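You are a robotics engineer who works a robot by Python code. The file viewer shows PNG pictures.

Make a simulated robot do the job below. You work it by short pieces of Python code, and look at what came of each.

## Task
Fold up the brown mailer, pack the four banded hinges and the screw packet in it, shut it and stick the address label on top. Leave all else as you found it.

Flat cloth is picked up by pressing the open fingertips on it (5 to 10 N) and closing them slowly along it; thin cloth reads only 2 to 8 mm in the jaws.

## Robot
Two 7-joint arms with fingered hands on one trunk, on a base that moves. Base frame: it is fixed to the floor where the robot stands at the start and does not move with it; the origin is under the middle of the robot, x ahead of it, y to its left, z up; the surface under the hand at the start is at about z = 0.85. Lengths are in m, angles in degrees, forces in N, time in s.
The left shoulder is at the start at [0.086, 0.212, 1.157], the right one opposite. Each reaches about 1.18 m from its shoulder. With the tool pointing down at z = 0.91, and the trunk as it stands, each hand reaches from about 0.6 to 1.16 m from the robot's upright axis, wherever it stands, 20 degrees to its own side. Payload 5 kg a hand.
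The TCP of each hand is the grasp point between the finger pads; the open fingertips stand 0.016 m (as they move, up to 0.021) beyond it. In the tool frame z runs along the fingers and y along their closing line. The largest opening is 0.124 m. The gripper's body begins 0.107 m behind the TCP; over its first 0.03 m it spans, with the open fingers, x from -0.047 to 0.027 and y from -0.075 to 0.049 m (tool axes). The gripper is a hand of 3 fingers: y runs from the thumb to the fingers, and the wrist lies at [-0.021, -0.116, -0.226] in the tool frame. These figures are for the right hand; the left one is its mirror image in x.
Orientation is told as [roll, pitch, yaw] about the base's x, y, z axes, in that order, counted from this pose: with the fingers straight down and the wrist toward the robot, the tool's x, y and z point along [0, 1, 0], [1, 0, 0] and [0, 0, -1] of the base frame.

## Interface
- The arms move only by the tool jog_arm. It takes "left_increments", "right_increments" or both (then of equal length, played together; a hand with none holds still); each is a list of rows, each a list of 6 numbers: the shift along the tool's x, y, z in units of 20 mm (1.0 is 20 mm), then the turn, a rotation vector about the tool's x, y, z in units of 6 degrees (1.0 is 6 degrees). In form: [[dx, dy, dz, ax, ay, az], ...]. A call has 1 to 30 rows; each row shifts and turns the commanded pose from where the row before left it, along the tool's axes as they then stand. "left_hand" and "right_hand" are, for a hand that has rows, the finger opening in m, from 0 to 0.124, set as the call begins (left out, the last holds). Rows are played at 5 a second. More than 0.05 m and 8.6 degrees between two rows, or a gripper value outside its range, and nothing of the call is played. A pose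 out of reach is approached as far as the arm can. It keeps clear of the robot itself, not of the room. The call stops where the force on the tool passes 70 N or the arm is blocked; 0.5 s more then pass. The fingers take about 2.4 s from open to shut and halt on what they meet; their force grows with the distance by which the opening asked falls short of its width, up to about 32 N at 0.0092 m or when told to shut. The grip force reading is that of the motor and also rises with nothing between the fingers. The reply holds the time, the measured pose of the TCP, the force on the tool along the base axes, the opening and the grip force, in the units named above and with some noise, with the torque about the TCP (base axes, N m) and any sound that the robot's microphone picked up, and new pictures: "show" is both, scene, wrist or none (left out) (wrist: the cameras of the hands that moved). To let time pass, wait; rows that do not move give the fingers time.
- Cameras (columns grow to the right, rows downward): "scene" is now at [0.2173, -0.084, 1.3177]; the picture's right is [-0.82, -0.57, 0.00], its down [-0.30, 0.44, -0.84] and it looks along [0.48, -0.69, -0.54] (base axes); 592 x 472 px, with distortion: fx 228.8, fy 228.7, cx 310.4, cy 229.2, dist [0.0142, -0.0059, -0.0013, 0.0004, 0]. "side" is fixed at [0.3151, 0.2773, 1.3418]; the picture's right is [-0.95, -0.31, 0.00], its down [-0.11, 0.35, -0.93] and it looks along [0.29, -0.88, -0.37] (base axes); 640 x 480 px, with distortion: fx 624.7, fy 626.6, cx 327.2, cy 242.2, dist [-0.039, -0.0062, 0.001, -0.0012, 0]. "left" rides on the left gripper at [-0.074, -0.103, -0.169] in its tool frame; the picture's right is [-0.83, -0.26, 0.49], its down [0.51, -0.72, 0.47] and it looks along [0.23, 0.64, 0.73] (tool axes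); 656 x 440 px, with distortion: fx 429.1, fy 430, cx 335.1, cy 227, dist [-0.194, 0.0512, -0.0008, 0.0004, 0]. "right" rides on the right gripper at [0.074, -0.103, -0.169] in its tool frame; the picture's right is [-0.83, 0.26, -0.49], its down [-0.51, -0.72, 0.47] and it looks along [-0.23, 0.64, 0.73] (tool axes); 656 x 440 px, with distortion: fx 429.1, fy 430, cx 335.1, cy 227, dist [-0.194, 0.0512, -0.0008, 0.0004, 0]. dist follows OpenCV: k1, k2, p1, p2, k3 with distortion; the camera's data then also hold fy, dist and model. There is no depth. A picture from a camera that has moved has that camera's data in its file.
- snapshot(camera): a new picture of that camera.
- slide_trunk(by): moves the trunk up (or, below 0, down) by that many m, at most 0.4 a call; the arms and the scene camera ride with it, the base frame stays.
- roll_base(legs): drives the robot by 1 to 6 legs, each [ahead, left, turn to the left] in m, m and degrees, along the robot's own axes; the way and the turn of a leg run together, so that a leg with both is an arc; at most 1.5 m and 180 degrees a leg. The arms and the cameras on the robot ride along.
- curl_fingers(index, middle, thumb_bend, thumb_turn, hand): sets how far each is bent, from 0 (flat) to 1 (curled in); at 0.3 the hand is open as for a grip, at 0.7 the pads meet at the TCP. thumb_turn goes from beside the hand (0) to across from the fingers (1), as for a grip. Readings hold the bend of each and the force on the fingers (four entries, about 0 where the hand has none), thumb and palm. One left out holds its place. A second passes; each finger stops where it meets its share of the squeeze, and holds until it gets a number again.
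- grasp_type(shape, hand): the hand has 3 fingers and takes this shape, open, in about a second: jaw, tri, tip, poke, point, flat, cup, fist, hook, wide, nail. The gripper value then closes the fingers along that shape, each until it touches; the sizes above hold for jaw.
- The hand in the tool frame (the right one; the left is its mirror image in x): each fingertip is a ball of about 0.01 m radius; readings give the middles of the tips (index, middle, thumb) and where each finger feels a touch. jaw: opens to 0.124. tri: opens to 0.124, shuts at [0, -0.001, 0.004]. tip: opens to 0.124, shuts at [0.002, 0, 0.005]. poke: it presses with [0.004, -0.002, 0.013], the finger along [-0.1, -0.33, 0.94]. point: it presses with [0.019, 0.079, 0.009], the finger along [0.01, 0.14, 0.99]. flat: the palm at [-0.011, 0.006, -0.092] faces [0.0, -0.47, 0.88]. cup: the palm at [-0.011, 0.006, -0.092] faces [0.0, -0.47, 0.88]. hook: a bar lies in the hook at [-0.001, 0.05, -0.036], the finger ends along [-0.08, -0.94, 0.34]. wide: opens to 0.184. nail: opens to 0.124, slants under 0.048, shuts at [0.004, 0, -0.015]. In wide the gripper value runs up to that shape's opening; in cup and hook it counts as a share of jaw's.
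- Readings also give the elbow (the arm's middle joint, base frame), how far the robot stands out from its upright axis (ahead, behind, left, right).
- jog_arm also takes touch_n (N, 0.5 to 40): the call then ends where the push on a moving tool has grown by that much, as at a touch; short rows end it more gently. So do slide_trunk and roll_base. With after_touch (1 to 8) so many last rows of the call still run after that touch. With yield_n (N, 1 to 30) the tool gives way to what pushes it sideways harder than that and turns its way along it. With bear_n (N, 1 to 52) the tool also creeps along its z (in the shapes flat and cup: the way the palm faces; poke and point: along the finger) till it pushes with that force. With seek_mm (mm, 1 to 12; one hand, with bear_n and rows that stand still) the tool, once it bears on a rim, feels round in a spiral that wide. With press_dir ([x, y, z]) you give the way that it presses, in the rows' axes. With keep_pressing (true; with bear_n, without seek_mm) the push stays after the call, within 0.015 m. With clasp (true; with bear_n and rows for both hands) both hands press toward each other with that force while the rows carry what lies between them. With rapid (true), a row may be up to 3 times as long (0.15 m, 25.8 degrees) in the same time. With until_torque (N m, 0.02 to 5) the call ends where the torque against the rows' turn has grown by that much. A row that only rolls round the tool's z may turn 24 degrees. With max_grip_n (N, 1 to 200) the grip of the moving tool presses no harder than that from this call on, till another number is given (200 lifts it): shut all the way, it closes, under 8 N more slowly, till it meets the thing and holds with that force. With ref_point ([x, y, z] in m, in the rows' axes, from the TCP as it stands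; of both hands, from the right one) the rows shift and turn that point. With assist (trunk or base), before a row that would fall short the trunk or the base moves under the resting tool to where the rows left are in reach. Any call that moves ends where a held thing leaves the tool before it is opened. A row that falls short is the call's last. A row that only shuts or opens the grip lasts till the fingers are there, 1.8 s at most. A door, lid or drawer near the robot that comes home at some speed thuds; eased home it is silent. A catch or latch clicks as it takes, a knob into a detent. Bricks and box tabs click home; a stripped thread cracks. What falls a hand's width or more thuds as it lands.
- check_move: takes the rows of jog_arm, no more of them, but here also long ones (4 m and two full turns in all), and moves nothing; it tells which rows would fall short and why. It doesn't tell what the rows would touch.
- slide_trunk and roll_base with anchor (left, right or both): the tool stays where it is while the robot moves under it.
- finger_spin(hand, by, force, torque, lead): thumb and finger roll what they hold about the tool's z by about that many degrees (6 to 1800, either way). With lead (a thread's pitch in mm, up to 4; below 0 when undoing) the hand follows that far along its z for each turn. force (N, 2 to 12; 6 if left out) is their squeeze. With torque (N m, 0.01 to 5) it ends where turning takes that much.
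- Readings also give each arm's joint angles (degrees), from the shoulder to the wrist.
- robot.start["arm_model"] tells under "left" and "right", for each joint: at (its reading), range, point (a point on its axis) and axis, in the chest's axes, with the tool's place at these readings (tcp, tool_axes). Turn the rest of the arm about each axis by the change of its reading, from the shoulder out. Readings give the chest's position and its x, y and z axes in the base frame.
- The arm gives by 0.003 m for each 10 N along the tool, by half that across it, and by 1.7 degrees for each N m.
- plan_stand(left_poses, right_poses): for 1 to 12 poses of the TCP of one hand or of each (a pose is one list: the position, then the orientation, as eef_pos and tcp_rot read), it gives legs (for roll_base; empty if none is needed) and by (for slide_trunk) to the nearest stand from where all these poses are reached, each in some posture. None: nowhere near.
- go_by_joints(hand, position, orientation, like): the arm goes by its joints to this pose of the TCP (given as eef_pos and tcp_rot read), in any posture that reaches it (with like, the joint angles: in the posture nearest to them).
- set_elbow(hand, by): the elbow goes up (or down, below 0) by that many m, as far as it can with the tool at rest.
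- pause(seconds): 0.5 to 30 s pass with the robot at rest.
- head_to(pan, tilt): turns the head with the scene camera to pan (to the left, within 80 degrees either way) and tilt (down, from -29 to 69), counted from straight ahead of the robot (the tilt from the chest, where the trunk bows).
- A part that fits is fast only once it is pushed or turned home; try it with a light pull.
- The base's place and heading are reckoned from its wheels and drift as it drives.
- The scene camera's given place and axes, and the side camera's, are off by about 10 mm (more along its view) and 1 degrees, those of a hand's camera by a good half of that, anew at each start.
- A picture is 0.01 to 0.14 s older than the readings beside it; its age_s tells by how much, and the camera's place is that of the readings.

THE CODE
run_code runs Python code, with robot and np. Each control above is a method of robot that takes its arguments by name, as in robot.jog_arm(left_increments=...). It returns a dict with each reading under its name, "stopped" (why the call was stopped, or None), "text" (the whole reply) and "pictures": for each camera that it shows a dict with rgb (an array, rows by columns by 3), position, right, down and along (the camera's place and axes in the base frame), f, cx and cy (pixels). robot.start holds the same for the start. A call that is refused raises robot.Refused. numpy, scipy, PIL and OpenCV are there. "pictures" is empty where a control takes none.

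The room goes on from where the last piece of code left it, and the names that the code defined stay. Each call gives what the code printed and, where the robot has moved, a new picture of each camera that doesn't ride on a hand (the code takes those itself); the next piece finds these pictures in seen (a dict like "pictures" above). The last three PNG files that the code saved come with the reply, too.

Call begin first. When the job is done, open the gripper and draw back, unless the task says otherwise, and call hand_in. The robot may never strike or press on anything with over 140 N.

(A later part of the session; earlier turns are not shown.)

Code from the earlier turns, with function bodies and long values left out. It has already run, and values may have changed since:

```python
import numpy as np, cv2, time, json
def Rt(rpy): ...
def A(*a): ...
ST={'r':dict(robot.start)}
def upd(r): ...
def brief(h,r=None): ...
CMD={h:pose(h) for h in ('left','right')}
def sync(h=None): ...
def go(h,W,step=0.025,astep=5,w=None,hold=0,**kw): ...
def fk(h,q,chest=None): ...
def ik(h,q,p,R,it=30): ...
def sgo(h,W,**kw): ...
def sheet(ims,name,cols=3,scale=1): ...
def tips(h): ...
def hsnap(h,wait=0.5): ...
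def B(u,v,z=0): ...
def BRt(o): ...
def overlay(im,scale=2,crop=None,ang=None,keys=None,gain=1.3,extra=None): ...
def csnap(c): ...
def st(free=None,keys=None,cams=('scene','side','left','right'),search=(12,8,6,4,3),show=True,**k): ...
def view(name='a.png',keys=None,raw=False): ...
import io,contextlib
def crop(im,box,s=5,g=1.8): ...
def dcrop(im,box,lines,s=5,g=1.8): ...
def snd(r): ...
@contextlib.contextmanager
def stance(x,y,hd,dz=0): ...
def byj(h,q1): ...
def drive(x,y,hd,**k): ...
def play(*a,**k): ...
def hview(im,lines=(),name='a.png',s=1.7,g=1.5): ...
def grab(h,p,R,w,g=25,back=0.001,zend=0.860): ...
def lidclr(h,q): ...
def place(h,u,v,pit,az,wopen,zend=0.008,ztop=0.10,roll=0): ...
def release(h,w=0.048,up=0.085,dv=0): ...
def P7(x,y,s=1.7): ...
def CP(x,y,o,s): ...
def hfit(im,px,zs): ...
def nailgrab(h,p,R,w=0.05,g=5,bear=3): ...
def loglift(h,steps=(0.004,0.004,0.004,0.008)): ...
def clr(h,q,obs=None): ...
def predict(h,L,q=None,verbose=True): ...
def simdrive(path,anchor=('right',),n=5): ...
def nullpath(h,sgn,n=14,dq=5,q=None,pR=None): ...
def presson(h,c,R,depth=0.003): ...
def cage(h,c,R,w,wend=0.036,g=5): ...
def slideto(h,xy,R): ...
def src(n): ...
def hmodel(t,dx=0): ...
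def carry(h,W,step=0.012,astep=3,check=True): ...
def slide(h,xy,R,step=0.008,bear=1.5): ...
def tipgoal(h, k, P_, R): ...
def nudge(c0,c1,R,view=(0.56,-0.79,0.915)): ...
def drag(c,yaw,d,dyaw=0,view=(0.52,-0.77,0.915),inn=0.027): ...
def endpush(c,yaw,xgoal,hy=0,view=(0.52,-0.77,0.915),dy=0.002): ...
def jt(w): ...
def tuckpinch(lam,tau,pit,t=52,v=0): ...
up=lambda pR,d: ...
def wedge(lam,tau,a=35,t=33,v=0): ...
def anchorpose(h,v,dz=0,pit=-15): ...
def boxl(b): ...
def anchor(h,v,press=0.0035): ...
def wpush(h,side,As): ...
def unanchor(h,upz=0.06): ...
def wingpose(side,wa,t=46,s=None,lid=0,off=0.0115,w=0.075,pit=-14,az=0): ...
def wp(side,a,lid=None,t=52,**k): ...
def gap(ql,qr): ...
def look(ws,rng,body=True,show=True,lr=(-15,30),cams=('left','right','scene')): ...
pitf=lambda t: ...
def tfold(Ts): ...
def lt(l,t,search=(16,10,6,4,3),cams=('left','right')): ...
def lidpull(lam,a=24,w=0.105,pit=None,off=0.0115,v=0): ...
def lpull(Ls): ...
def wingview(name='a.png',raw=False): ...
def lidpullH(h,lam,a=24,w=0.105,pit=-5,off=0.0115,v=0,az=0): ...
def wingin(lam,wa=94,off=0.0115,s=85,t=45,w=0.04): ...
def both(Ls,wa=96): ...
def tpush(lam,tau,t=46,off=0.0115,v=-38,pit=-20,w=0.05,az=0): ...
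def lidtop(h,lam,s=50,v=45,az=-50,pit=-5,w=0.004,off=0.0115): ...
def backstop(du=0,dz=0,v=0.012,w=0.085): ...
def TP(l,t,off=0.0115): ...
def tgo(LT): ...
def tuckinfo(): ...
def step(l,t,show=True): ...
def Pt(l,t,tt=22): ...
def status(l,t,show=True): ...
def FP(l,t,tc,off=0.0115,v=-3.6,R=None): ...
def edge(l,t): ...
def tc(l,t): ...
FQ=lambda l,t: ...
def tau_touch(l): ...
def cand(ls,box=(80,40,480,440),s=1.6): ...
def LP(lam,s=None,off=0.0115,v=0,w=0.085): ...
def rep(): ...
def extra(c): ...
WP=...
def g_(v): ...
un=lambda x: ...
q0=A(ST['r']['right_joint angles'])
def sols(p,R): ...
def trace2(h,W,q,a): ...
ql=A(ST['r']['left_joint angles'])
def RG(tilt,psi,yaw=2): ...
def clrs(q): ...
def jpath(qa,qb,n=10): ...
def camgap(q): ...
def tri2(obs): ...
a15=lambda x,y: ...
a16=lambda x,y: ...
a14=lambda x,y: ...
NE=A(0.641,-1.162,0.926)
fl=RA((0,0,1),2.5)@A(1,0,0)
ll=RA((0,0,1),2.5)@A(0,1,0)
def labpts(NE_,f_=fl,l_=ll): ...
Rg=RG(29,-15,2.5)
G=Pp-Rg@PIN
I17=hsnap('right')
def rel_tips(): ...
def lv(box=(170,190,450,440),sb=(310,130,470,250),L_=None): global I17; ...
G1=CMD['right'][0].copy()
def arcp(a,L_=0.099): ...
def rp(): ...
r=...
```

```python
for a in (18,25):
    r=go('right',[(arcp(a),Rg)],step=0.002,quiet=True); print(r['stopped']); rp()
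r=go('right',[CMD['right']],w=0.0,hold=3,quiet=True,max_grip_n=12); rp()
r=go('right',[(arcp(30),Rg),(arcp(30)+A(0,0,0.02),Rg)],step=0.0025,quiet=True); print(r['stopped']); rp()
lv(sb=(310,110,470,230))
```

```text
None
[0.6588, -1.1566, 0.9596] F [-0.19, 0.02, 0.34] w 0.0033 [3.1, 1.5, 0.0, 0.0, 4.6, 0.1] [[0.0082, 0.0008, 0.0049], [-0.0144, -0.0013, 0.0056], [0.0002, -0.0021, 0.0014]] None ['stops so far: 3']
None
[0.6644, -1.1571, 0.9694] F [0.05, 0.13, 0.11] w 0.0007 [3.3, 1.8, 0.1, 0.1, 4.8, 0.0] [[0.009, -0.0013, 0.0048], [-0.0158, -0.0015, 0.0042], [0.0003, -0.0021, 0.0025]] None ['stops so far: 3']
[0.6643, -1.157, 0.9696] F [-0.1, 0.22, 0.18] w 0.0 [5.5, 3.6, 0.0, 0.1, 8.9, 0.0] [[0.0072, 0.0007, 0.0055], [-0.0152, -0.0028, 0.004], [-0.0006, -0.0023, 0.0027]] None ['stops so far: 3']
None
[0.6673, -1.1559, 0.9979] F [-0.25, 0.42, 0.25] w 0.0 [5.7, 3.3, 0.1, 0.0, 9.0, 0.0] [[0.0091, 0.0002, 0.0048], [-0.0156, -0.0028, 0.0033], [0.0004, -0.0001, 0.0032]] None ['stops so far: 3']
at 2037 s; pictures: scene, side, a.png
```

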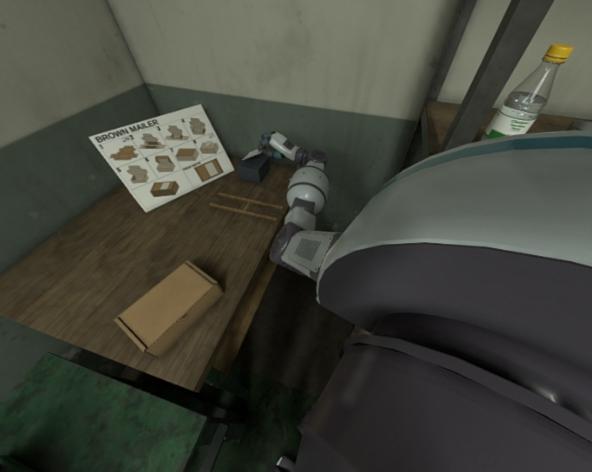

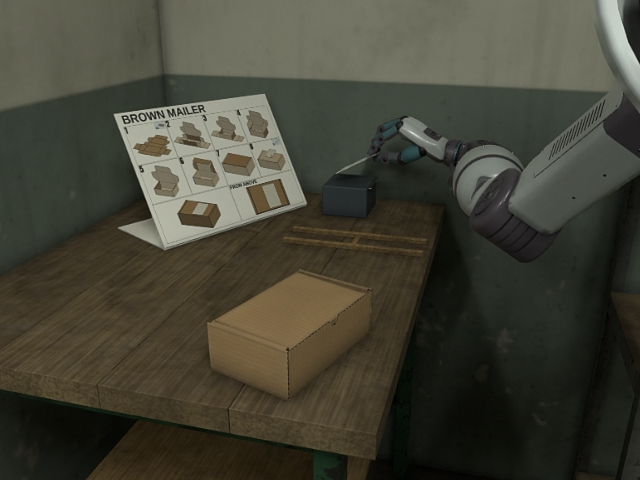

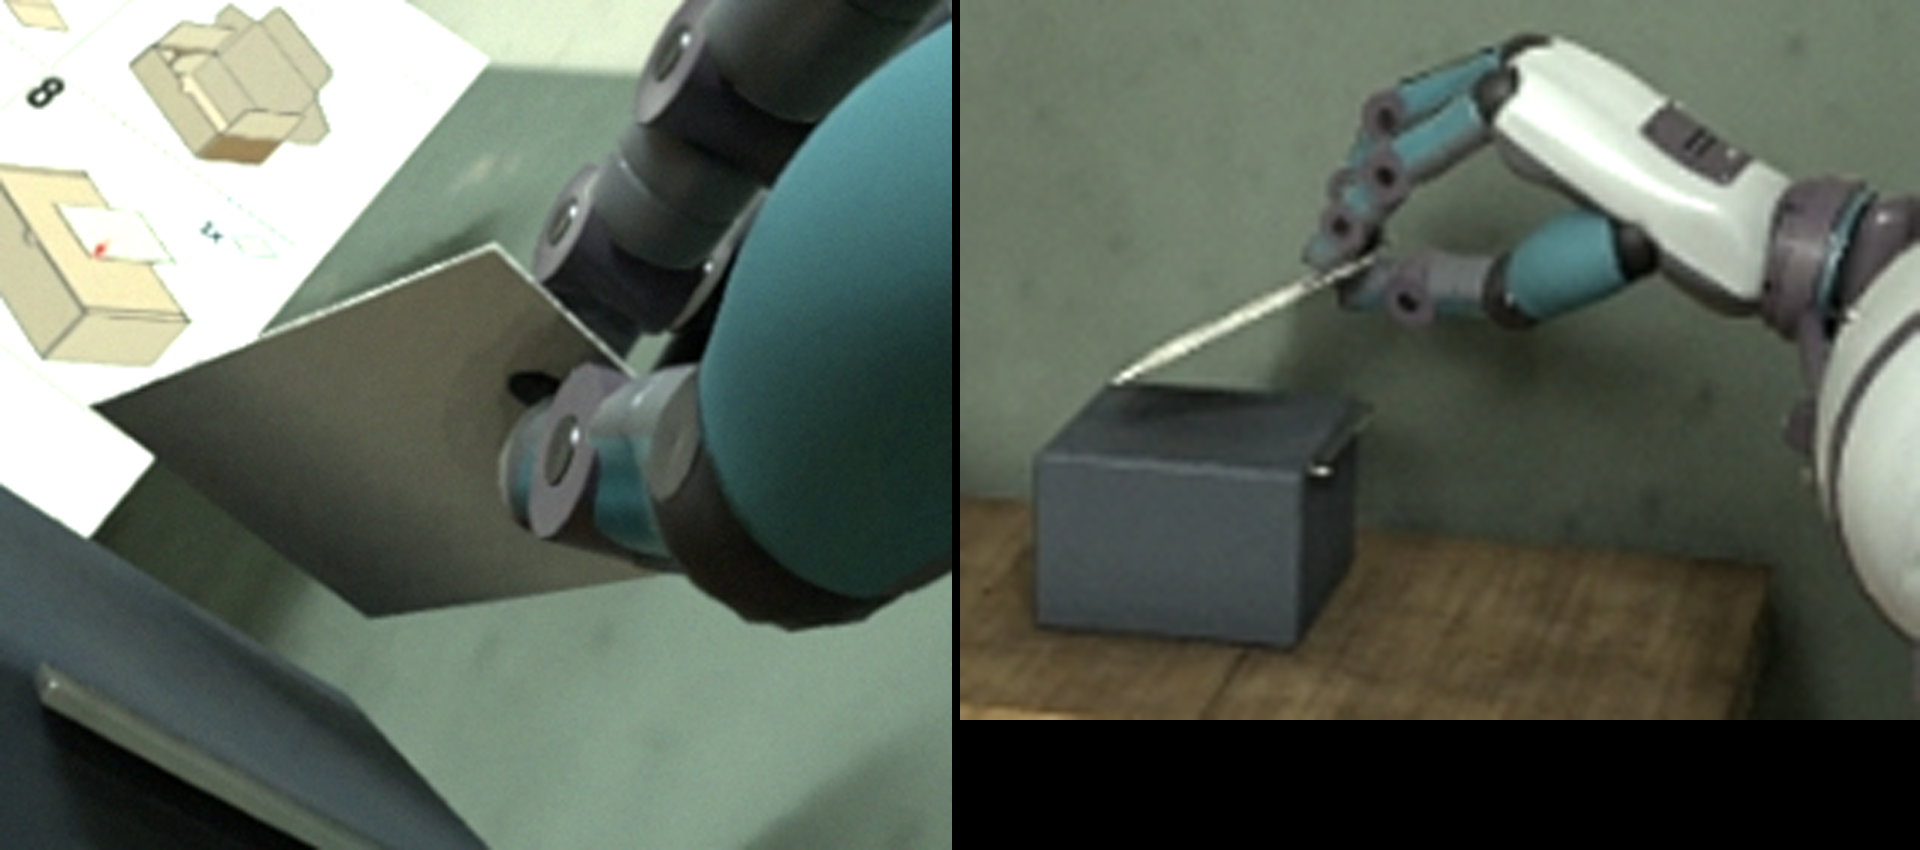

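```python
ILab=I17
r=sgo('right',[(A(0.655,-1.14,1.04),Rg)],step=0.008,quiet=True); rp()
qa=A(ST['r']['right_joint angles'])
qb=trace2('right',[(A(0.66,-1.08,1.10),RG(29,-15,-8))],qa,CMD['right']); print(camgap(qa),camgap(qb))
for stn in [(0.118,-0.272,-16.4),(0.08,-0.19,-16.4),(0.04,-0.12,-16.4),(-0.03,-0.12,-16.4)]:
    with stance(*stn): print(stn,fk('right',qb)[0][[3,5,7]].round(2).tolist(),clrs(qb),clr('left',ql))
Rp=RG(29,-15,-14.2)
for stn in [(-0.03,-0.12,-16.4),(-0.06,-0.12,-16.4)]:
  with stance(*stn):
    qp,e=ik('right',q0,B(-0.045,-0.02,0.10),Rp,80); print(stn,qp.round(),fk('right',qp)[0][3].round(2))
    with contextlib.redirect_stdout(io.StringIO()): Qs=nullpath('right',-1,3,5,qp)[::-1]+[qp]+nullpath('right',1,2,5,qp)
    for q_ in Qs: print('    ',np.round(q_).astype(int).tolist(),fk('right',q_)[0][3].round(2).tolist(),clrs(q_))
```

```text
pred right clear (0.093, 'fore', 'table') ikerr 0.0000 q [ 49.  10.  67.  72.  65. -73. -92.] elb [ 0.33 -0.68  1.02]
[0.6539, -1.1407, 1.0411] F [0.02, 0.2, -0.07] w 0.0 [5.4, 4.0, 0.1, 0.0, 9.3, 0.0] [[0.0093, 0.0002, 0.0042], [-0.0142, -0.002, 0.0034], [-0.0005, -0.0016, 0.0023]] None ['stops so far: 3']
    [0.66, -1.08, 1.1] (0.112, 'upper', 'box') 0.0 [48, -2, 64, 93, 55, -65, -83] [0.37, -0.58, 1.01]
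(0.023, 'fore') (0.031, 'fore')
(0.118, -0.272, -16.4) [[0.37, -0.58, 1.01], [0.42, -1.01, 1.11], [0.66, -1.08, 1.1]] (0.252, 0.115, 0.212) (0.195, 'cam', 'ram')
(0.08, -0.19, -16.4) [[0.33, -0.5, 1.01], [0.38, -0.93, 1.11], [0.62, -1.0, 1.1]] (0.222, 0.136, 0.294) (0.251, 'cam', 'ram')
(0.04, -0.12, -16.4) [[0.29, -0.43, 1.01], [0.34, -0.86, 1.11], [0.58, -0.93, 1.1]] (0.208, 0.163, 0.364) (0.295, 'fore', 'sack')
(-0.03, -0.12, -16.4) [[0.22, -0.43, 1.01], [0.27, -0.86, 1.11], [0.51, -0.93, 1.1]] (0.145, 0.205, 0.364) (0.318, 'fore', 'sack')
(-0.03, -0.12, -16.4) [  2.  -9.   1. 110. -66.  -7.  49.] [-0.08 -0.25  0.9 ]
     [3, 2, -8, 110, -76, -19, 67] [-0.1, -0.33, 0.89] (0.407, 0.064, 0.811)
     [2, -3, -4, 110, -75, -13, 62] [-0.09, -0.29, 0.89] (0.421, 0.064, 0.825)
     [2, -7, -1, 110, -71, -9, 56] [-0.08, -0.26, 0.9] (0.432, 0.064, 0.826)
     [2, -9, 1, 110, -66, -7, 49] [-0.08, -0.25, 0.9] (0.439, 0.064, 0.826)
     [2, -11, 2, 110, -60, -5, 41] [-0.07, -0.23, 0.9] (0.443, 0.064, 0.826)
     [2, -12, 3, 110, -53, -4, 34] [-0.07, -0.23, 0.9] (0.446, 0.064, 0.826)
(-0.06, -0.12, -16.4) [  5. -10.   1. 107. -68.  -7.  49.] [-0.08 -0.25  0.9 ]
     [6, 1, -8, 107, -77, -19, 67] [-0.1, -0.33, 0.89] (0.406, 0.064, 0.811)
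     [6, -4, -4, 107, -76, -13, 62] [-0.09, -0.29, 0.89] (0.42, 0.064, 0.825)
     [5, -8, -1, 107, -73, -9, 56] [-0.08, -0.26, 0.9] (0.432, 0.064, 0.826)
     [5, -10, 1, 107, -68, -7, 49] [-0.08, -0.25, 0.9] (0.439, 0.064, 0.826)
     [6, -12, 3, 107, -61, -5, 42] [-0.07, -0.23, 0.9] (0.443, 0.064, 0.826)
     [6, -13, 3, 107, -55, -4, 34] [-0.07, -0.23, 0.9] (0.446, 0.064, 0.826)
at 2040 s; pictures: scene, side
```

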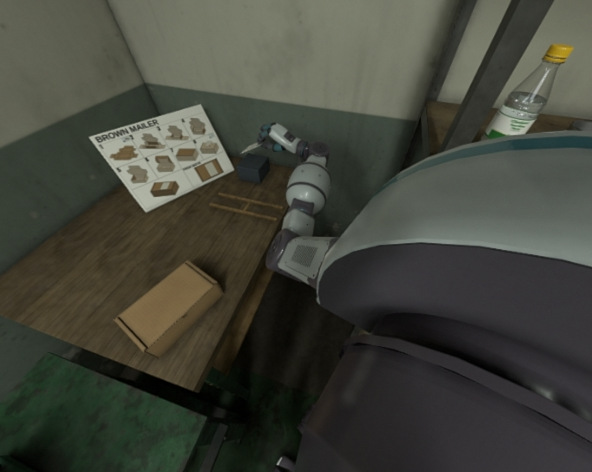

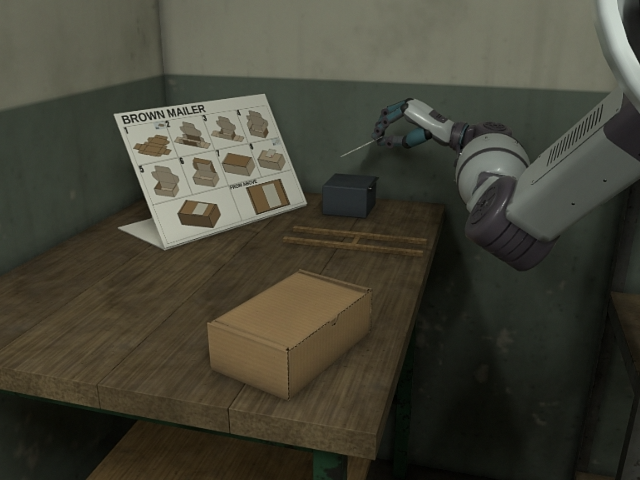

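```python
stn=(-0.04,-0.11,-16.4)
with stance(*stn):
    qp,e=ik('right',A(3,2,-8,110,-76,-19,67),B(-0.045,-0.02,0.10),Rp,80)
    with contextlib.redirect_stdout(io.StringIO()): Qs=nullpath('right',-1,8,5,qp)
    for q_ in Qs: print('    ',np.round(q_).astype(int).tolist(),fk('right',q_)[0][3].round(2).tolist(),clrs(q_))
    qp=Qs[4]
    a_=(B(-0.045,-0.02,0.10),Rp)
    print('withdraw'); trace2('right',[(B(-0.095,-0.02,0.10),Rp)],qp,a_)
    print('up'); qU=trace2('right',[(B(-0.03,-0.02,0.15),Rp),(B(-0.03,-0.04,0.22),Rp)],qp,a_)
    qa=A(ST['r']['right_joint angles']); jpath(qa,qU,10)
    print('left'); 
    for w_ in [LP(90,s=15)]:
        q_,e=ik('left',A(60,11,-53,77,67,-73,-37),*w_,60); print(q_.round(),e,clr('left',q_),gap(q_,qp))
```

```text
[5, 8, -12, 109, -75, -24, 71] [-0.1, -0.37, 0.9] (0.392, 0.064, 0.796)
     [7, 14, -17, 109, -74, -30, 74] [-0.1, -0.42, 0.9] (0.368, 0.064, 0.781)
     [8, 19, -22, 109, -73, -36, 77] [-0.1, -0.46, 0.91] (0.326, 0.064, 0.746)
     [11, 24, -27, 109, -72, -41, 80] [-0.09, -0.5, 0.93] (0.286, 0.064, 0.706)
     [14, 28, -33, 109, -70, -47, 83] [-0.08, -0.54, 0.95] (0.25, 0.064, 0.67)
     [17, 33, -38, 109, -68, -52, 85] [-0.07, -0.57, 0.96] (0.217, 0.064, 0.637)
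     [21, 36, -44, 109, -66, -57, 88] [-0.06, -0.6, 0.98] (0.188, 0.064, 0.608)
     [26, 39, -51, 109, -64, -61, 90] [-0.04, -0.62, 1.01] (0.163, 0.064, 0.583)
withdraw
    [0.522, -0.48, 0.952] (0.074, 'cam', 'table') 0.0 [8, 31, -32, 114, -72, -49, 83] [-0.13, -0.54, 0.95]
up
    [0.585, -0.496, 1.002] (0.087, 'cam', 'table') 0.0 [17, 29, -32, 112, -62, -47, 75] [-0.06, -0.55, 0.95]
    [0.581, -0.515, 1.072] (0.134, 'cam', 'table') 0.0 [20, 32, -30, 119, -51, -50, 67] [-0.05, -0.58, 0.97]
     [0.5, -0.98, 1.04] [-15.0, -61.0, 2.0] elb [0.17, -0.51, 1.02] (0.078, 'fore', 'shelf') (0.078, 0.199, 0.269)
     [0.5, -0.97, 1.04] [-8.0, -47.0, -4.0] elb [0.15, -0.52, 1.01] (0.081, 'fore', 'shelf') (0.081, 0.225, 0.276)
     [0.51, -0.96, 1.04] [-7.0, -36.0, -9.0] elb [0.13, -0.53, 1.0] (0.092, 'fore', 'shelf') (0.092, 0.24, 0.298)
     [0.51, -0.95, 1.04] [-9.0, -27.0, -15.0] elb [0.11, -0.54, 1.0] (0.111, 'fore', 'shelf') (0.111, 0.248, 0.335)
     [0.52, -0.93, 1.05] [-13.0, -24.0, -20.0] elb [0.09, -0.55, 0.99] (0.137, 'fore', 'shelf') (0.137, 0.249, 0.384)
     [0.54, -0.9, 1.06] [-18.0, -25.0, -25.0] elb [0.07, -0.55, 0.98] (0.166, 'fore', 'shelf') (0.166, 0.244, 0.444)
     [0.56, -0.86, 1.07] [-22.0, -30.0, -27.0] elb [0.05, -0.56, 0.98] (0.198, 'fore', 'shelf') (0.198, 0.234, 0.512)
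     [0.58, -0.8, 1.08] [-24.0, -38.0, -26.0] elb [0.02, -0.56, 0.98] (0.174, 'cam', 'box') (0.215, 0.221, 0.568)
     [0.59, -0.72, 1.09] [-24.0, -46.0, -23.0] elb [-0.0, -0.57, 0.97] (0.152, 'cam', 'box') (0.217, 0.21, 0.616)
     [0.59, -0.62, 1.08] [-22.0, -54.0, -18.0] elb [-0.03, -0.57, 0.97] (0.143, 'cam', 'box') (0.213, 0.202, 0.633)
     [0.58, -0.52, 1.07] [-15.0, -61.0, -14.0] elb [-0.05, -0.58, 0.97] (0.162, 'cam', 'box') (0.209, 0.18, 0.629)
left
[ 68.   1. -51.  52.  70. -71. -49.] 7.0104754595626315e-06 (0.16, 'cam', 'box') (0.196, 'fore', 'cam')
at 2040 s; pictures: none, as the robot has not moved
```

```python
r=drive(0.04,-0.11,-16.4); rp()
qa=A(ST['r']['right_joint angles']); jpath(qa,qU,5)
ok=byj('right',qU); rp(); print(ST['r']['stands out'])
upd(robot.head_to(pan=-12,tilt=38)); lv(box=(130,190,450,440),sb=(200,100,640,420))
```

```text
base [0.038, -0.108, -16.3] None ['stops so far: 3']
right pos [0.5739, -0.974, 1.0415] rot [-15.3, -61.1, 2.9] F [-0.7, 0.5, 0.7] w 0.0 ff [5.6, 3.9, 0.0, 0.0, 9.5, 0.0] elb [0.2526, -0.5112, 1.0181] q [48.4, 10.4, 66.1, 72.2, 65.3, -72.8, -92.1] 
[0.5749, -0.9756, 1.0411] F [0.33, 0.26, -0.15] w 0.0 [5.5, 3.9, 0.1, 0.0, 9.5, 0.0] [[0.0102, -0.0001, 0.005], [-0.0136, -0.0022, 0.0025], [0.0001, -0.0011, 0.0031]] None ['stops so far: 3']
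     [0.57, -0.97, 1.04] [-15.0, -61.0, 3.0] elb [0.25, -0.51, 1.02] (0.149, 'fore', 'table') (0.154, 0.149, 0.272)
     [0.58, -0.96, 1.04] [-7.0, -36.0, -8.0] elb [0.21, -0.53, 1.0] (0.167, 'fore', 'shelf') (0.167, 0.194, 0.301)
     [0.6, -0.93, 1.05] [-13.0, -24.0, -20.0] elb [0.17, -0.54, 0.99] (0.208, 'fore', 'shelf') (0.208, 0.212, 0.387)
     [0.63, -0.86, 1.07] [-22.0, -30.0, -27.0] elb [0.12, -0.56, 0.98] (0.182, 'fore', 'box') (0.234, 0.2, 0.515)
     [0.67, -0.72, 1.09] [-24.0, -46.0, -23.0] elb [0.08, -0.57, 0.97] (0.148, 'cam', 'box') (0.22, 0.17, 0.619)
     [0.66, -0.51, 1.07] [-15.0, -61.0, -14.0] elb [0.02, -0.57, 0.97] (0.117, 'cam', 'box') (0.211, 0.159, 0.631)
REFUSED it found no way there; nothing moved
[0.575, -0.976, 1.0408] F [-0.27, 0.36, 0.01] w 0.0 [5.6, 4.0, 0.0, 0.1, 9.4, 0.0] [[0.01, -0.0009, 0.0048], [-0.0135, -0.002, 0.0031], [0.0004, -0.0012, 0.0034]] None ['stops so far: 3']
[0.781, 0.26, 0.774, 0.78]
at 2045 s; pictures: scene, side, a.png
```

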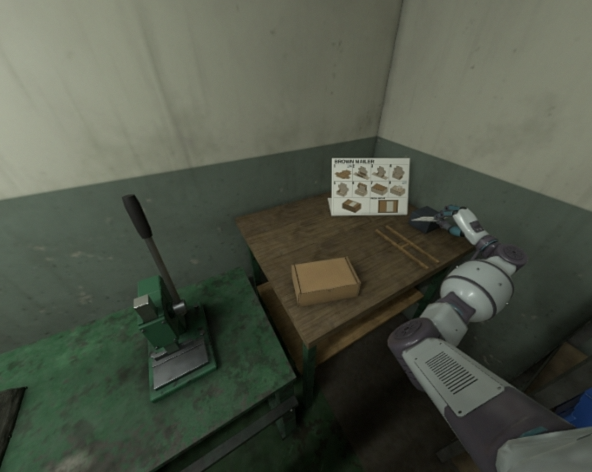

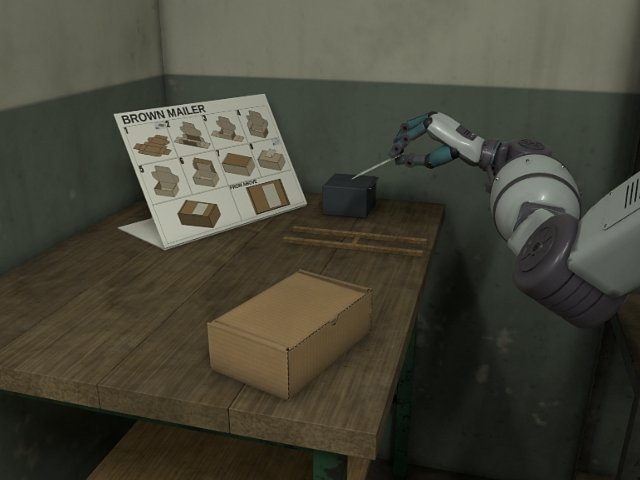

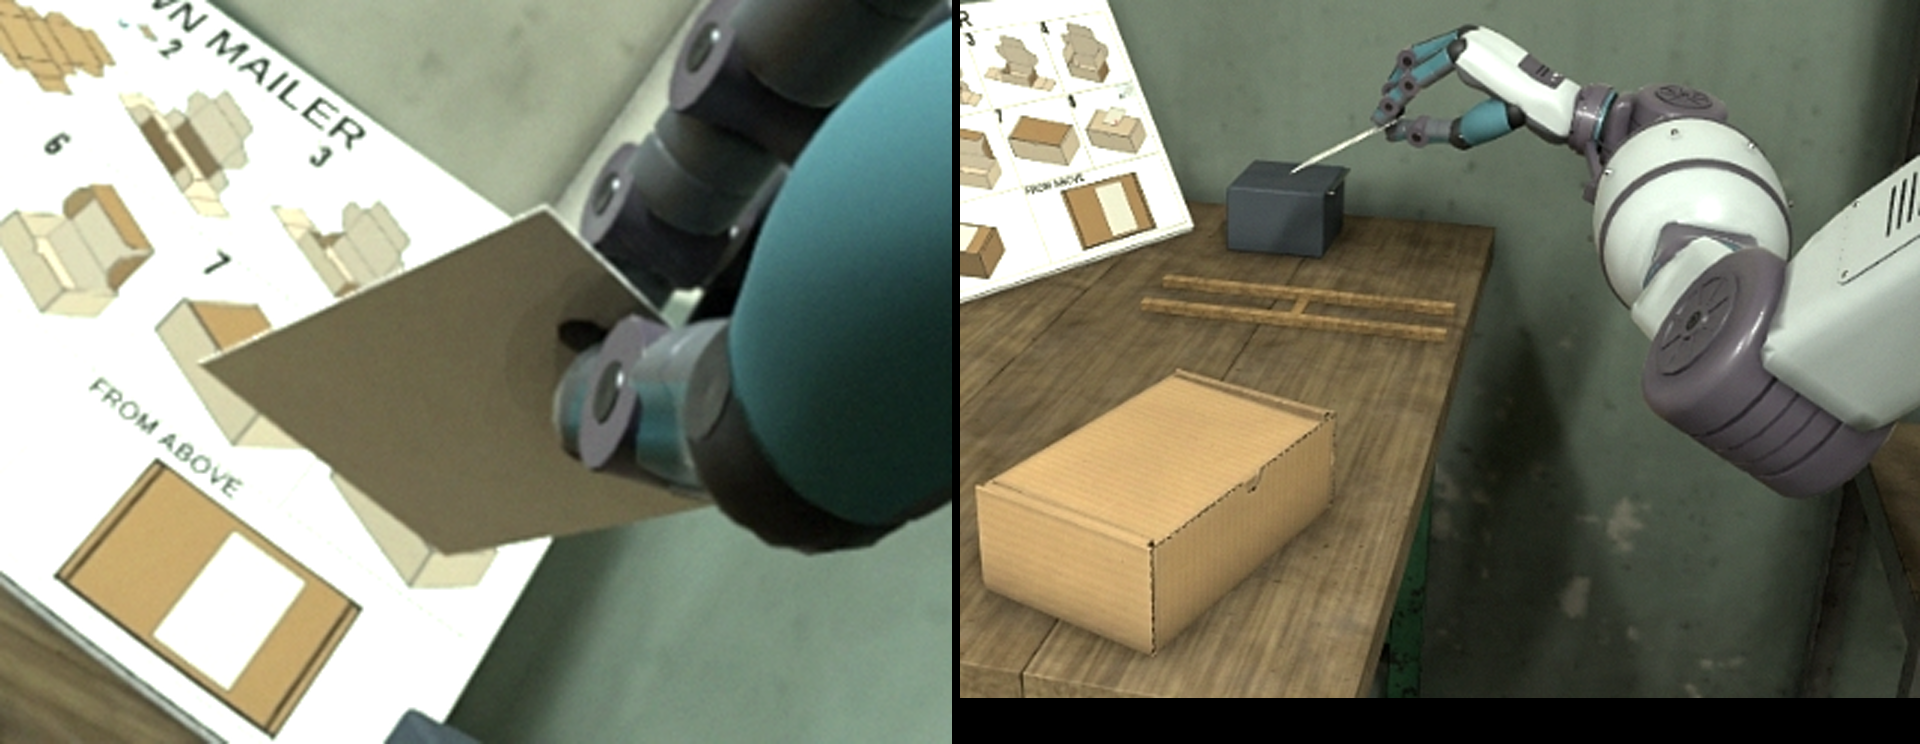

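```python
qm=qa+(qU-qa)*0.5
ok=byj('right',qm); rp()
if not ok:
    qm=qa+(qU-qa)*0.25; ok=byj('right',qm); rp()
```

```text
right pos [0.6149, -0.9011, 1.0613] rot [-18.0, -24.8, -24.6] F [0.4, -0.8, -0.4] w 0.0 ff [5.9, 3.5, 0.1, 0.1, 9.4, 0.0] elb [0.0275, -0.7198, 1.117] q [32.6, 53.5, -14.0, 95.4, 15.2, -54.7, 27.7] 
[0.6149, -0.9013, 1.0618] F [0.29, 0.03, 0.21] w 0.0 [5.9, 3.5, 0.0, 0.0, 9.3, 0.0] [[0.0089, 0.0, 0.0045], [-0.0139, -0.0023, 0.0031], [-0.0002, -0.0008, 0.0027]] None ['stops so far: 3']
at 2049 s; pictures: scene, side
```

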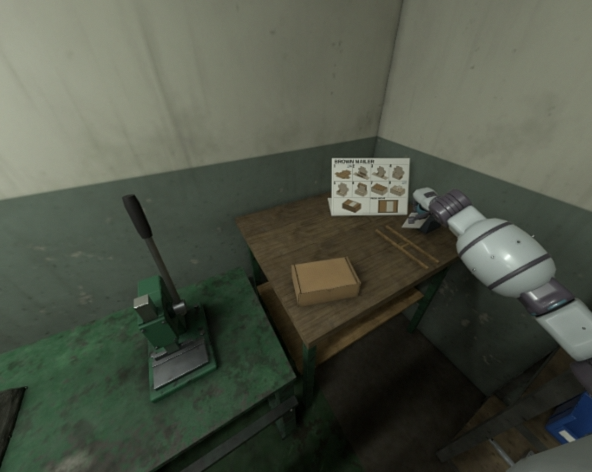

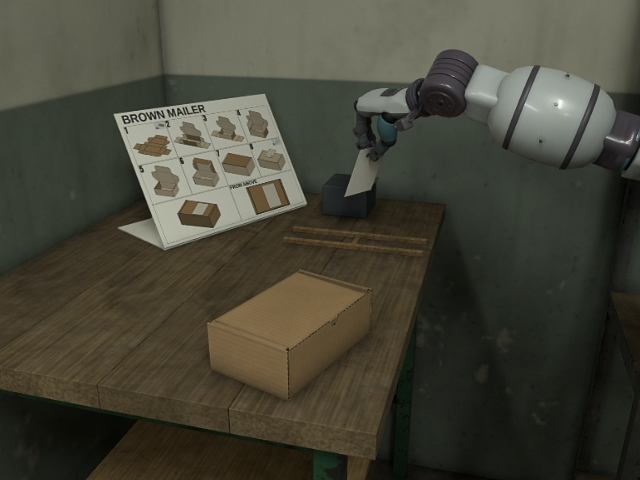

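```python
qa=A(ST['r']['right_joint angles']); print(clrs(qa))
WB=[(A(0.64,-0.78,1.08),Rt((-17,-35,-22))),(A(0.66,-0.65,1.08),Rt((-16,-50,-18))),(A(0.66,-0.52,1.07),Rp)]
qx=trace2('right',WB,qa,CMD['right'])
with stance(-0.04,-0.11,-16.4):
    o,Rq,_=fk('right',qx); trace2('right',[(B(-0.03,-0.02,0.15),Rp),(B(-0.045,-0.02,0.10),Rp),(B(-0.095,-0.02,0.10),Rp)],qx,(o[7],Rq))
```

```text
(0.067, 0.271, 0.42)
    [0.64, -0.78, 1.08] (0.073, 'upper', 'shelf') 0.0 [28, 46, -13, 108, 0, -56, 36] [0.03, -0.68, 1.06]
    [0.66, -0.65, 1.08] (0.12, 'upper', 'shelf') 0.0 [21, 34, -14, 115, -25, -48, 45] [0.03, -0.59, 0.98]
    [0.66, -0.52, 1.07] (0.113, 'cam', 'box') 0.0 [14, 20, -17, 118, -49, -38, 54] [0.01, -0.48, 0.92]
    [0.585, -0.496, 1.002] (0.11, 'cam', 'table') 0.0 [10, 14, -17, 112, -63, -32, 62] [-0.08, -0.43, 0.91]
    [0.571, -0.492, 0.952] (0.064, 'cam', 'table') 0.0 [6, 11, -15, 109, -75, -27, 73] [-0.1, -0.4, 0.9]
    [0.522, -0.48, 0.952] (0.074, 'cam', 'table') 0.0 [0, 12, -15, 114, -77, -28, 74] [-0.15, -0.39, 0.9]
at 2049 s; pictures: none, as the robot has not moved
```

```python
for w_ in WB[:2]: r=sgo('right',[w_],step=0.015,astep=3,quiet=True); brief('right')
qa=A(ST['r']['right_joint angles'])
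with contextlib.redirect_stdout(io.StringIO()): Qs=nullpath('right',-1,4,5,qa)
for q_ in Qs:
    print('elbow',np.round(q_).astype(int).tolist(),fk('right',q_)[0][3].round(2).tolist(),clrs(q_))
    with contextlib.redirect_stdout(io.StringIO()): qx=trace2('right',WB[2:],q_,CMD['right'])
    with stance(-0.04,-0.11,-16.4):
        o,Rq,_=fk('right',qx); trace2('right',[(B(-0.045,-0.02,0.10),Rp)],qx,(o[7],Rq))
```

```text
pred right clear (0.075, 'upper', 'shelf') ikerr 0.0000 q [ 28.  46. -13. 108.  -0. -56.  36.] elb [ 0.03 -0.68  1.06]
right pos [0.6399, -0.7797, 1.0803] rot [-17.1, -35.0, -22.0] F [-0.5, 0.3, -0.5] w 0.0 ff [5.8, 3.5, 0.0, 0.1, 9.3, 0.1] elb [0.0292, -0.6815, 1.0665] q [27.5, 46.3, -13.0, 108.2, -0.3, -56.1, 36.1] 
  pred right clear (0.125, 'upper', 'shelf') ikerr 0.0000 q [ 21.  34. -14. 115. -25. -48.  45.] elb [ 0.03 -0.59  0.98]
right pos [0.6604, -0.6497, 1.0806] rot [-15.8, -50.2, -18.2] F [-0.7, -0.2, 0.0] w 0.0 ff [6.2, 3.3, 0.0, 0.1, 9.6, 0.0] elb [0.0276, -0.5913, 0.9801] q [20.6, 33.4, -13.9, 115.6, -24.9, -47.9, 44.9] 
elbow [22, 38, -19, 116, -26, -50, 51] [0.03, -0.62, 1.01] (0.162, 0.192, 0.582)
    [0.571, -0.492, 0.952] (0.064, 'cam', 'table') 0.0 [9, 20, -23, 109, -73, -37, 77] [-0.1, -0.47, 0.91]
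elbow [25, 43, -24, 116, -27, -53, 58] [0.03, -0.65, 1.03] (0.133, 0.2, 0.553)
    [0.571, -0.492, 0.952] (0.064, 'cam', 'table') 0.0 [13, 26, -30, 109, -71, -44, 81] [-0.09, -0.52, 0.94]
elbow [28, 47, -29, 116, -28, -55, 63] [0.03, -0.68, 1.06] (0.107, 0.208, 0.527)
    [0.571, -0.492, 0.952] (0.064, 'cam', 'table') 0.0 [17, 32, -37, 109, -68, -51, 85] [-0.07, -0.56, 0.96]
elbow [32, 51, -35, 116, -28, -57, 69] [0.03, -0.7, 1.09] (0.085, 0.216, 0.505)
    [0.571, -0.492, 0.952] (0.064, 'cam', 'table') 0.0 [21, 36, -44, 109, -66, -56, 88] [-0.06, -0.6, 0.98]
at 2054 s; pictures: scene, side
```

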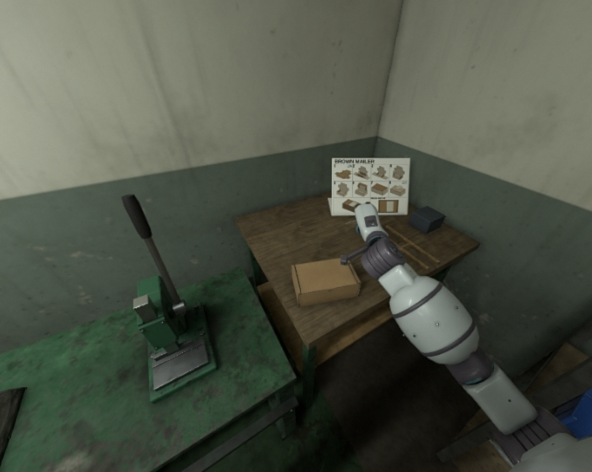

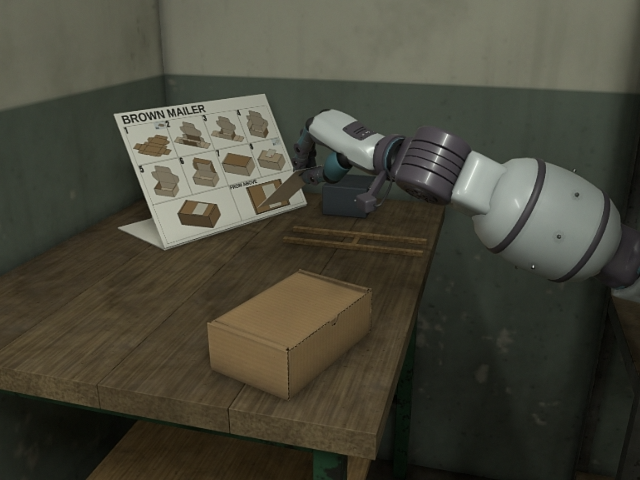

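```python
r=upd(robot.set_elbow(hand='right',by=0.06)); brief('right')
assert r['right_elbow'][1]<-0.6
r=sgo('right',WB[2:],step=0.015,astep=3,quiet=True); brief('right')
r=drive(-0.035,-0.12,-16.3); rp()
st(['x','y','th'],['owL','owR','front','back','stL','stR','lid'],cams=('scene','side'),show=False,search=(8,6,4,3)); view()
```

```text
right pos [0.6601, -0.6497, 1.0806] rot [-15.8, -50.2, -18.3] F [0.4, -0.8, -0.3] w 0.0 ff [6.2, 3.5, 0.1, 0.0, 9.6, 0.1] elb [0.0268, -0.6536, 1.0351] q [24.8, 43.4, -24.3, 115.4, -27.2, -52.8, 58.3] 
  pred right clear (0.113, 'cam', 'box') ikerr 0.0000 q [ 19.  32. -29. 118. -51. -49.  66.] elb [ 0.02 -0.57  0.97]
right pos [0.6586, -0.5189, 1.0703] rot [-14.9, -61.3, -14.2] F [0.1, 1.7, -0.2] w 0.0 ff [6.1, 3.4, 0.1, 0.1, 9.6, 0.0] elb [0.0221, -0.5705, 0.9646] q [18.9, 31.9, -28.2, 118.2, -51.7, -48.6, 66.7] 
base [-0.0361, -0.1163, -16.3] None ['stops so far: 3']
right pos [0.5878, -0.531, 1.0694] rot [-15.1, -61.4, -13.8] F [-0.1, -0.6, -0.9] w 0.0 ff [6.4, 3.7, 0.1, 0.0, 10.0, 0.0] elb [-0.052, -0.5844, 0.9683] q [19.0, 32.0, -28.2, 118.1, -51.7, -48.5, 66.8] 
[0.5842, -0.5306, 1.0697] F [0.14, -0.14, 0.08] w 0.0 [6.3, 3.8, 0.1, 0.0, 10.0, 0.0] [[0.009, -0.001, 0.0047], [-0.0147, -0.0016, 0.003], [0.0001, -0.0013, 0.0035]] None ['stops so far: 3']
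fit n 338 med 0.51 {'x': 618.4, 'y': -484.2, 'th': -15.1} inT [  9.  109.2]
at 2059 s; pictures: scene, side, a.png
```

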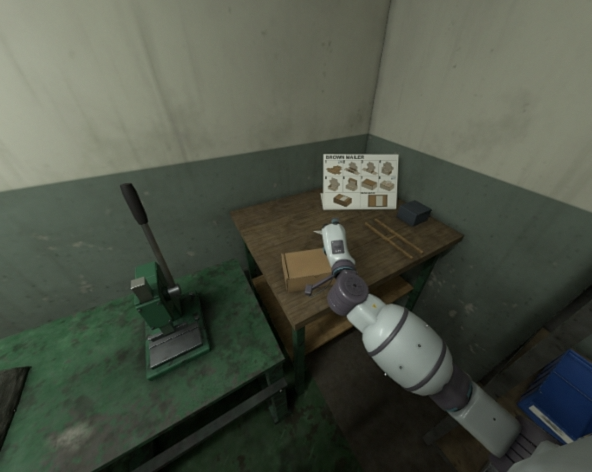

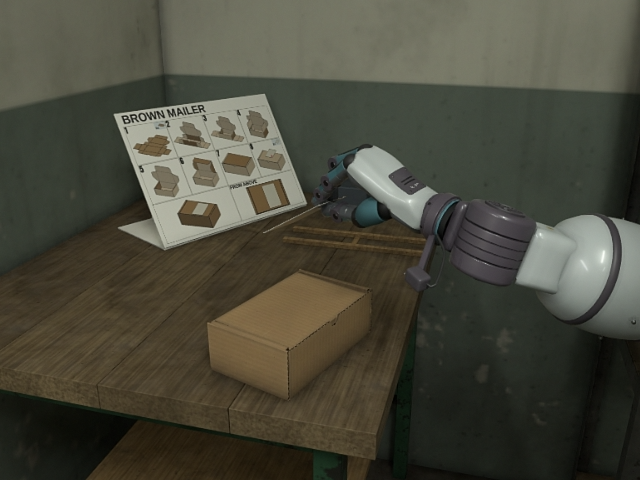

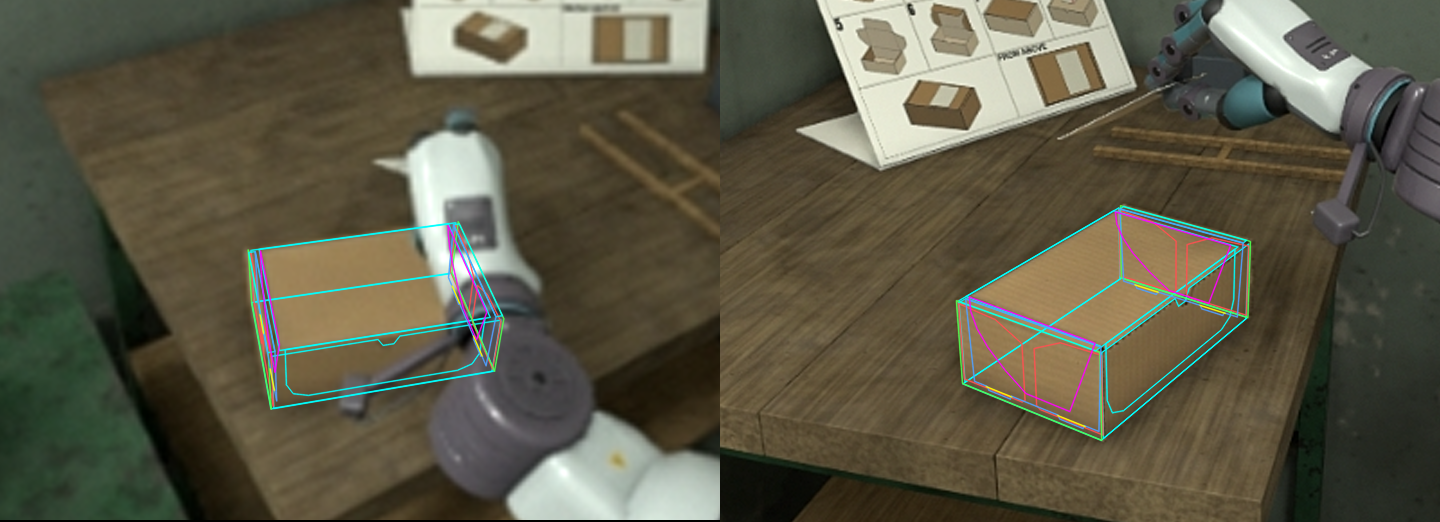

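```python
sync()
r=sgo('right',[(B(-0.035,-0.02,0.175),Rp)],step=0.012,quiet=True); brief('right')
I18=hsnap('right'); S18=csnap('side')
RLp=BRt((0,0,-86))
WU=[WP[4],WP[3],WP[2],(A(0.66,-0.33,1.07),Rt((0,0,-55))),(B(0.10,0.03,0.19),RLp)]
q=A(ST['r']['left_joint angles']); a_=CMD['left']; qr=A(ST['r']['right_joint angles'])
for w_ in WU:
    q=trace2('left',[w_],q,a_); a_=w_; print('      gap',gap(q,qr))
sheet([crop(I18,(130,190,450,440),3,2),crop(S18,(220,180,420,340),4.7,1.7)],'a.png',2)
```

```text
pred right clear (0.136, 'cam', 'table') ikerr 0.0000 q [ 16.  28. -31. 116. -59. -49.  70.] elb [-0.06 -0.55  0.95]
right pos [0.5796, -0.4935, 1.0273] rot [-14.8, -60.9, -14.2] F [-0.5, 0.0, 0.2] w 0.0 ff [6.3, 3.7, 0.0, 0.0, 10.0, 0.1] elb [-0.0622, -0.5497, 0.9476] q [16.2, 28.1, -30.6, 115.9, -59.1, -48.4, 69.9] 
    [0.58, 0.18, 1.105] (0.247, 'cam', 'ram') 0.0 [10, 69, 5, 132, 43, -94, 64] [0.2, 0.5, 1.2]
      gap (0.459, 'cam', 'cam')
    [0.59, -0.02, 1.105] (0.216, 'fore', 'ram') 0.0 [41, 51, -26, 131, 38, -100, 53] [0.32, 0.37, 1.12]
      gap (0.33, 'cam', 'cam')
    [0.57, -0.25, 1.06] (0.168, 'fore', 'ram') 0.0 [52, 29, -45, 121, 27, -100, 49] [0.39, 0.19, 1.07]
      gap (0.165, 'cam', 'wrist')
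    [0.66, -0.33, 1.07] (0.122, 'fore', 'ram') 0.0 [62, 24, -46, 98, 48, -80, 13] [0.44, 0.14, 1.12]
      gap (0.215, 'cam', 'cam')
    [0.723, -0.481, 1.042] (0.115, 'fore', 'ram') 0.0 [76, 2, -50, 49, 75, -77, -51] [0.47, -0.05, 1.21]
      gap (0.233, 'fore', 'cam')
at 2062 s; pictures: scene, side, a.png
```

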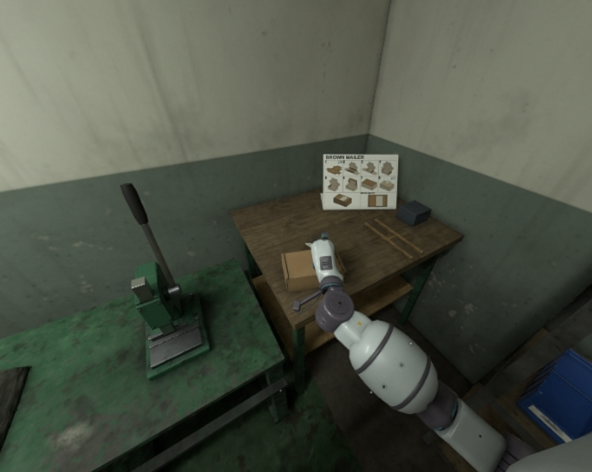

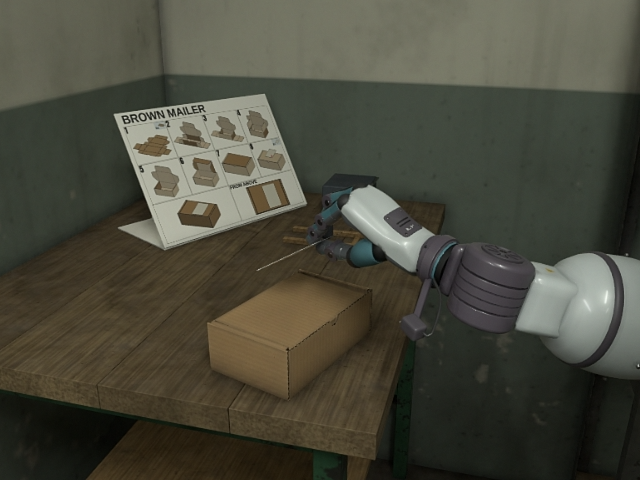

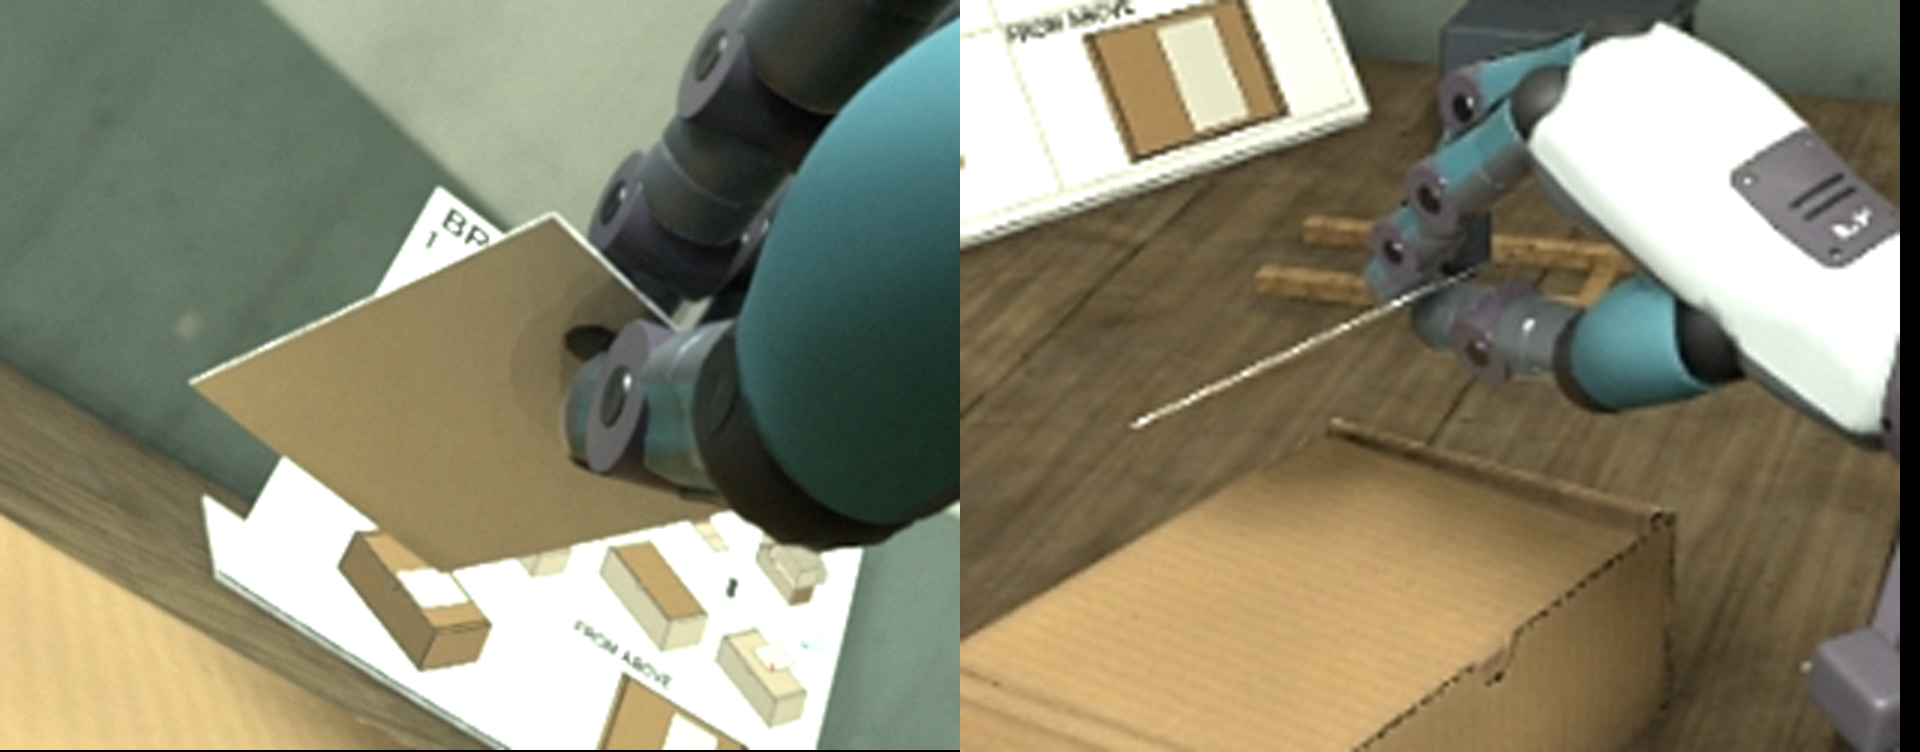

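```python
for i,w_ in enumerate(WU):
    r=sgo('left',[w_],quiet=True,w=0.004,step=0.025 if i<4 else 0.015); brief('left')
st(['x','y','th'],['owL','owR','front','back','stL','stR','lid'],cams=('left','right','scene'),show=False,search=(6,4,3))
sheet([overlay(IM['left'],1.5,keys=['front','lid','owL','owR']),crop(IM['left'],(0,0,656,440),1.5,1.3)],'a.png',2)
```

```text
pred left clear (0.247, 'cam', 'ram') ikerr 0.0001 q [ 10.  69.   5. 132.  43. -93.  64.] elb [0.2 0.5 1.2]
left pos [0.5787, 0.1824, 1.1054] rot [0.0, 0.0, 15.2] F [0.4, 0.3, -0.2] w 0.0065 ff [0.1, 0.0, 0.0, 0.1, 0.0, 0.1] elb [0.1955, 0.496, 1.1914] q [9.3, 67.6, 5.9, 132.4, 42.2, -94.2, 63.1] 
  pred left clear (0.215, 'fore', 'ram') ikerr 0.0000 q [  41.   51.  -26.  131.   38. -100.   53.] elb [0.32 0.37 1.12]
left pos [0.5878, -0.0182, 1.1039] rot [0.3, 0.2, -6.6] F [-0.5, 0.0, 0.3] w 0.0031 ff [0.0, 0.0, 0.0, 0.0, 0.1, 0.0] elb [0.3217, 0.3689, 1.1149] q [40.5, 49.9, -24.9, 131.0, 37.0, -101.1, 52.2] 
  pred left clear (0.168, 'fore', 'ram') ikerr 0.0000 q [  51.   28.  -45.  121.   26. -100.   48.] elb [0.39 0.19 1.07]
left pos [0.5695, -0.2488, 1.0598] rot [0.1, 0.1, -22.1] F [-1.0, 0.3, 0.6] w 0.0031 ff [0.1, 0.0, 0.0, 0.1, 0.0, 0.0] elb [0.3914, 0.1888, 1.0655] q [51.3, 28.1, -44.6, 120.9, 26.3, -100.3, 48.3] 
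  pred left clear (0.122, 'fore', 'ram') ikerr 0.0000 q [ 61.  24. -46.  98.  48. -81.  12.] elb [0.44 0.14 1.12]
left pos [0.6602, -0.3288, 1.0712] rot [0.0, 0.2, -54.8] F [0.3, -0.3, -0.4] w 0.0031 ff [0.0, 0.0, 0.1, 0.1, 0.1, 0.0] elb [0.4346, 0.1401, 1.1124] q [60.8, 23.7, -45.0, 98.7, 47.1, -81.4, 12.1] 
  pred left clear (0.115, 'fore', 'ram') ikerr 0.0001 q [ 76.   2. -49.  49.  74. -78. -51.] elb [ 0.46 -0.05  1.21]
left pos [0.7222, -0.4817, 1.0412] rot [-0.4, -0.1, -101.1] F [0.1, 0.3, -0.5] w 0.0031 ff [0.0, 0.0, 0.0, 0.0, 0.0, 0.0] elb [0.4624, -0.0563, 1.2025] q [75.8, 1.9, -47.5, 49.4, 73.4, -78.5, -51.3] 
fit n 270 med 0.56 {'x': 617.7, 'y': -482.1, 'th': -15.0} inT [  8.5 111.4]
at 2075 s; pictures: scene, side, a.png
```

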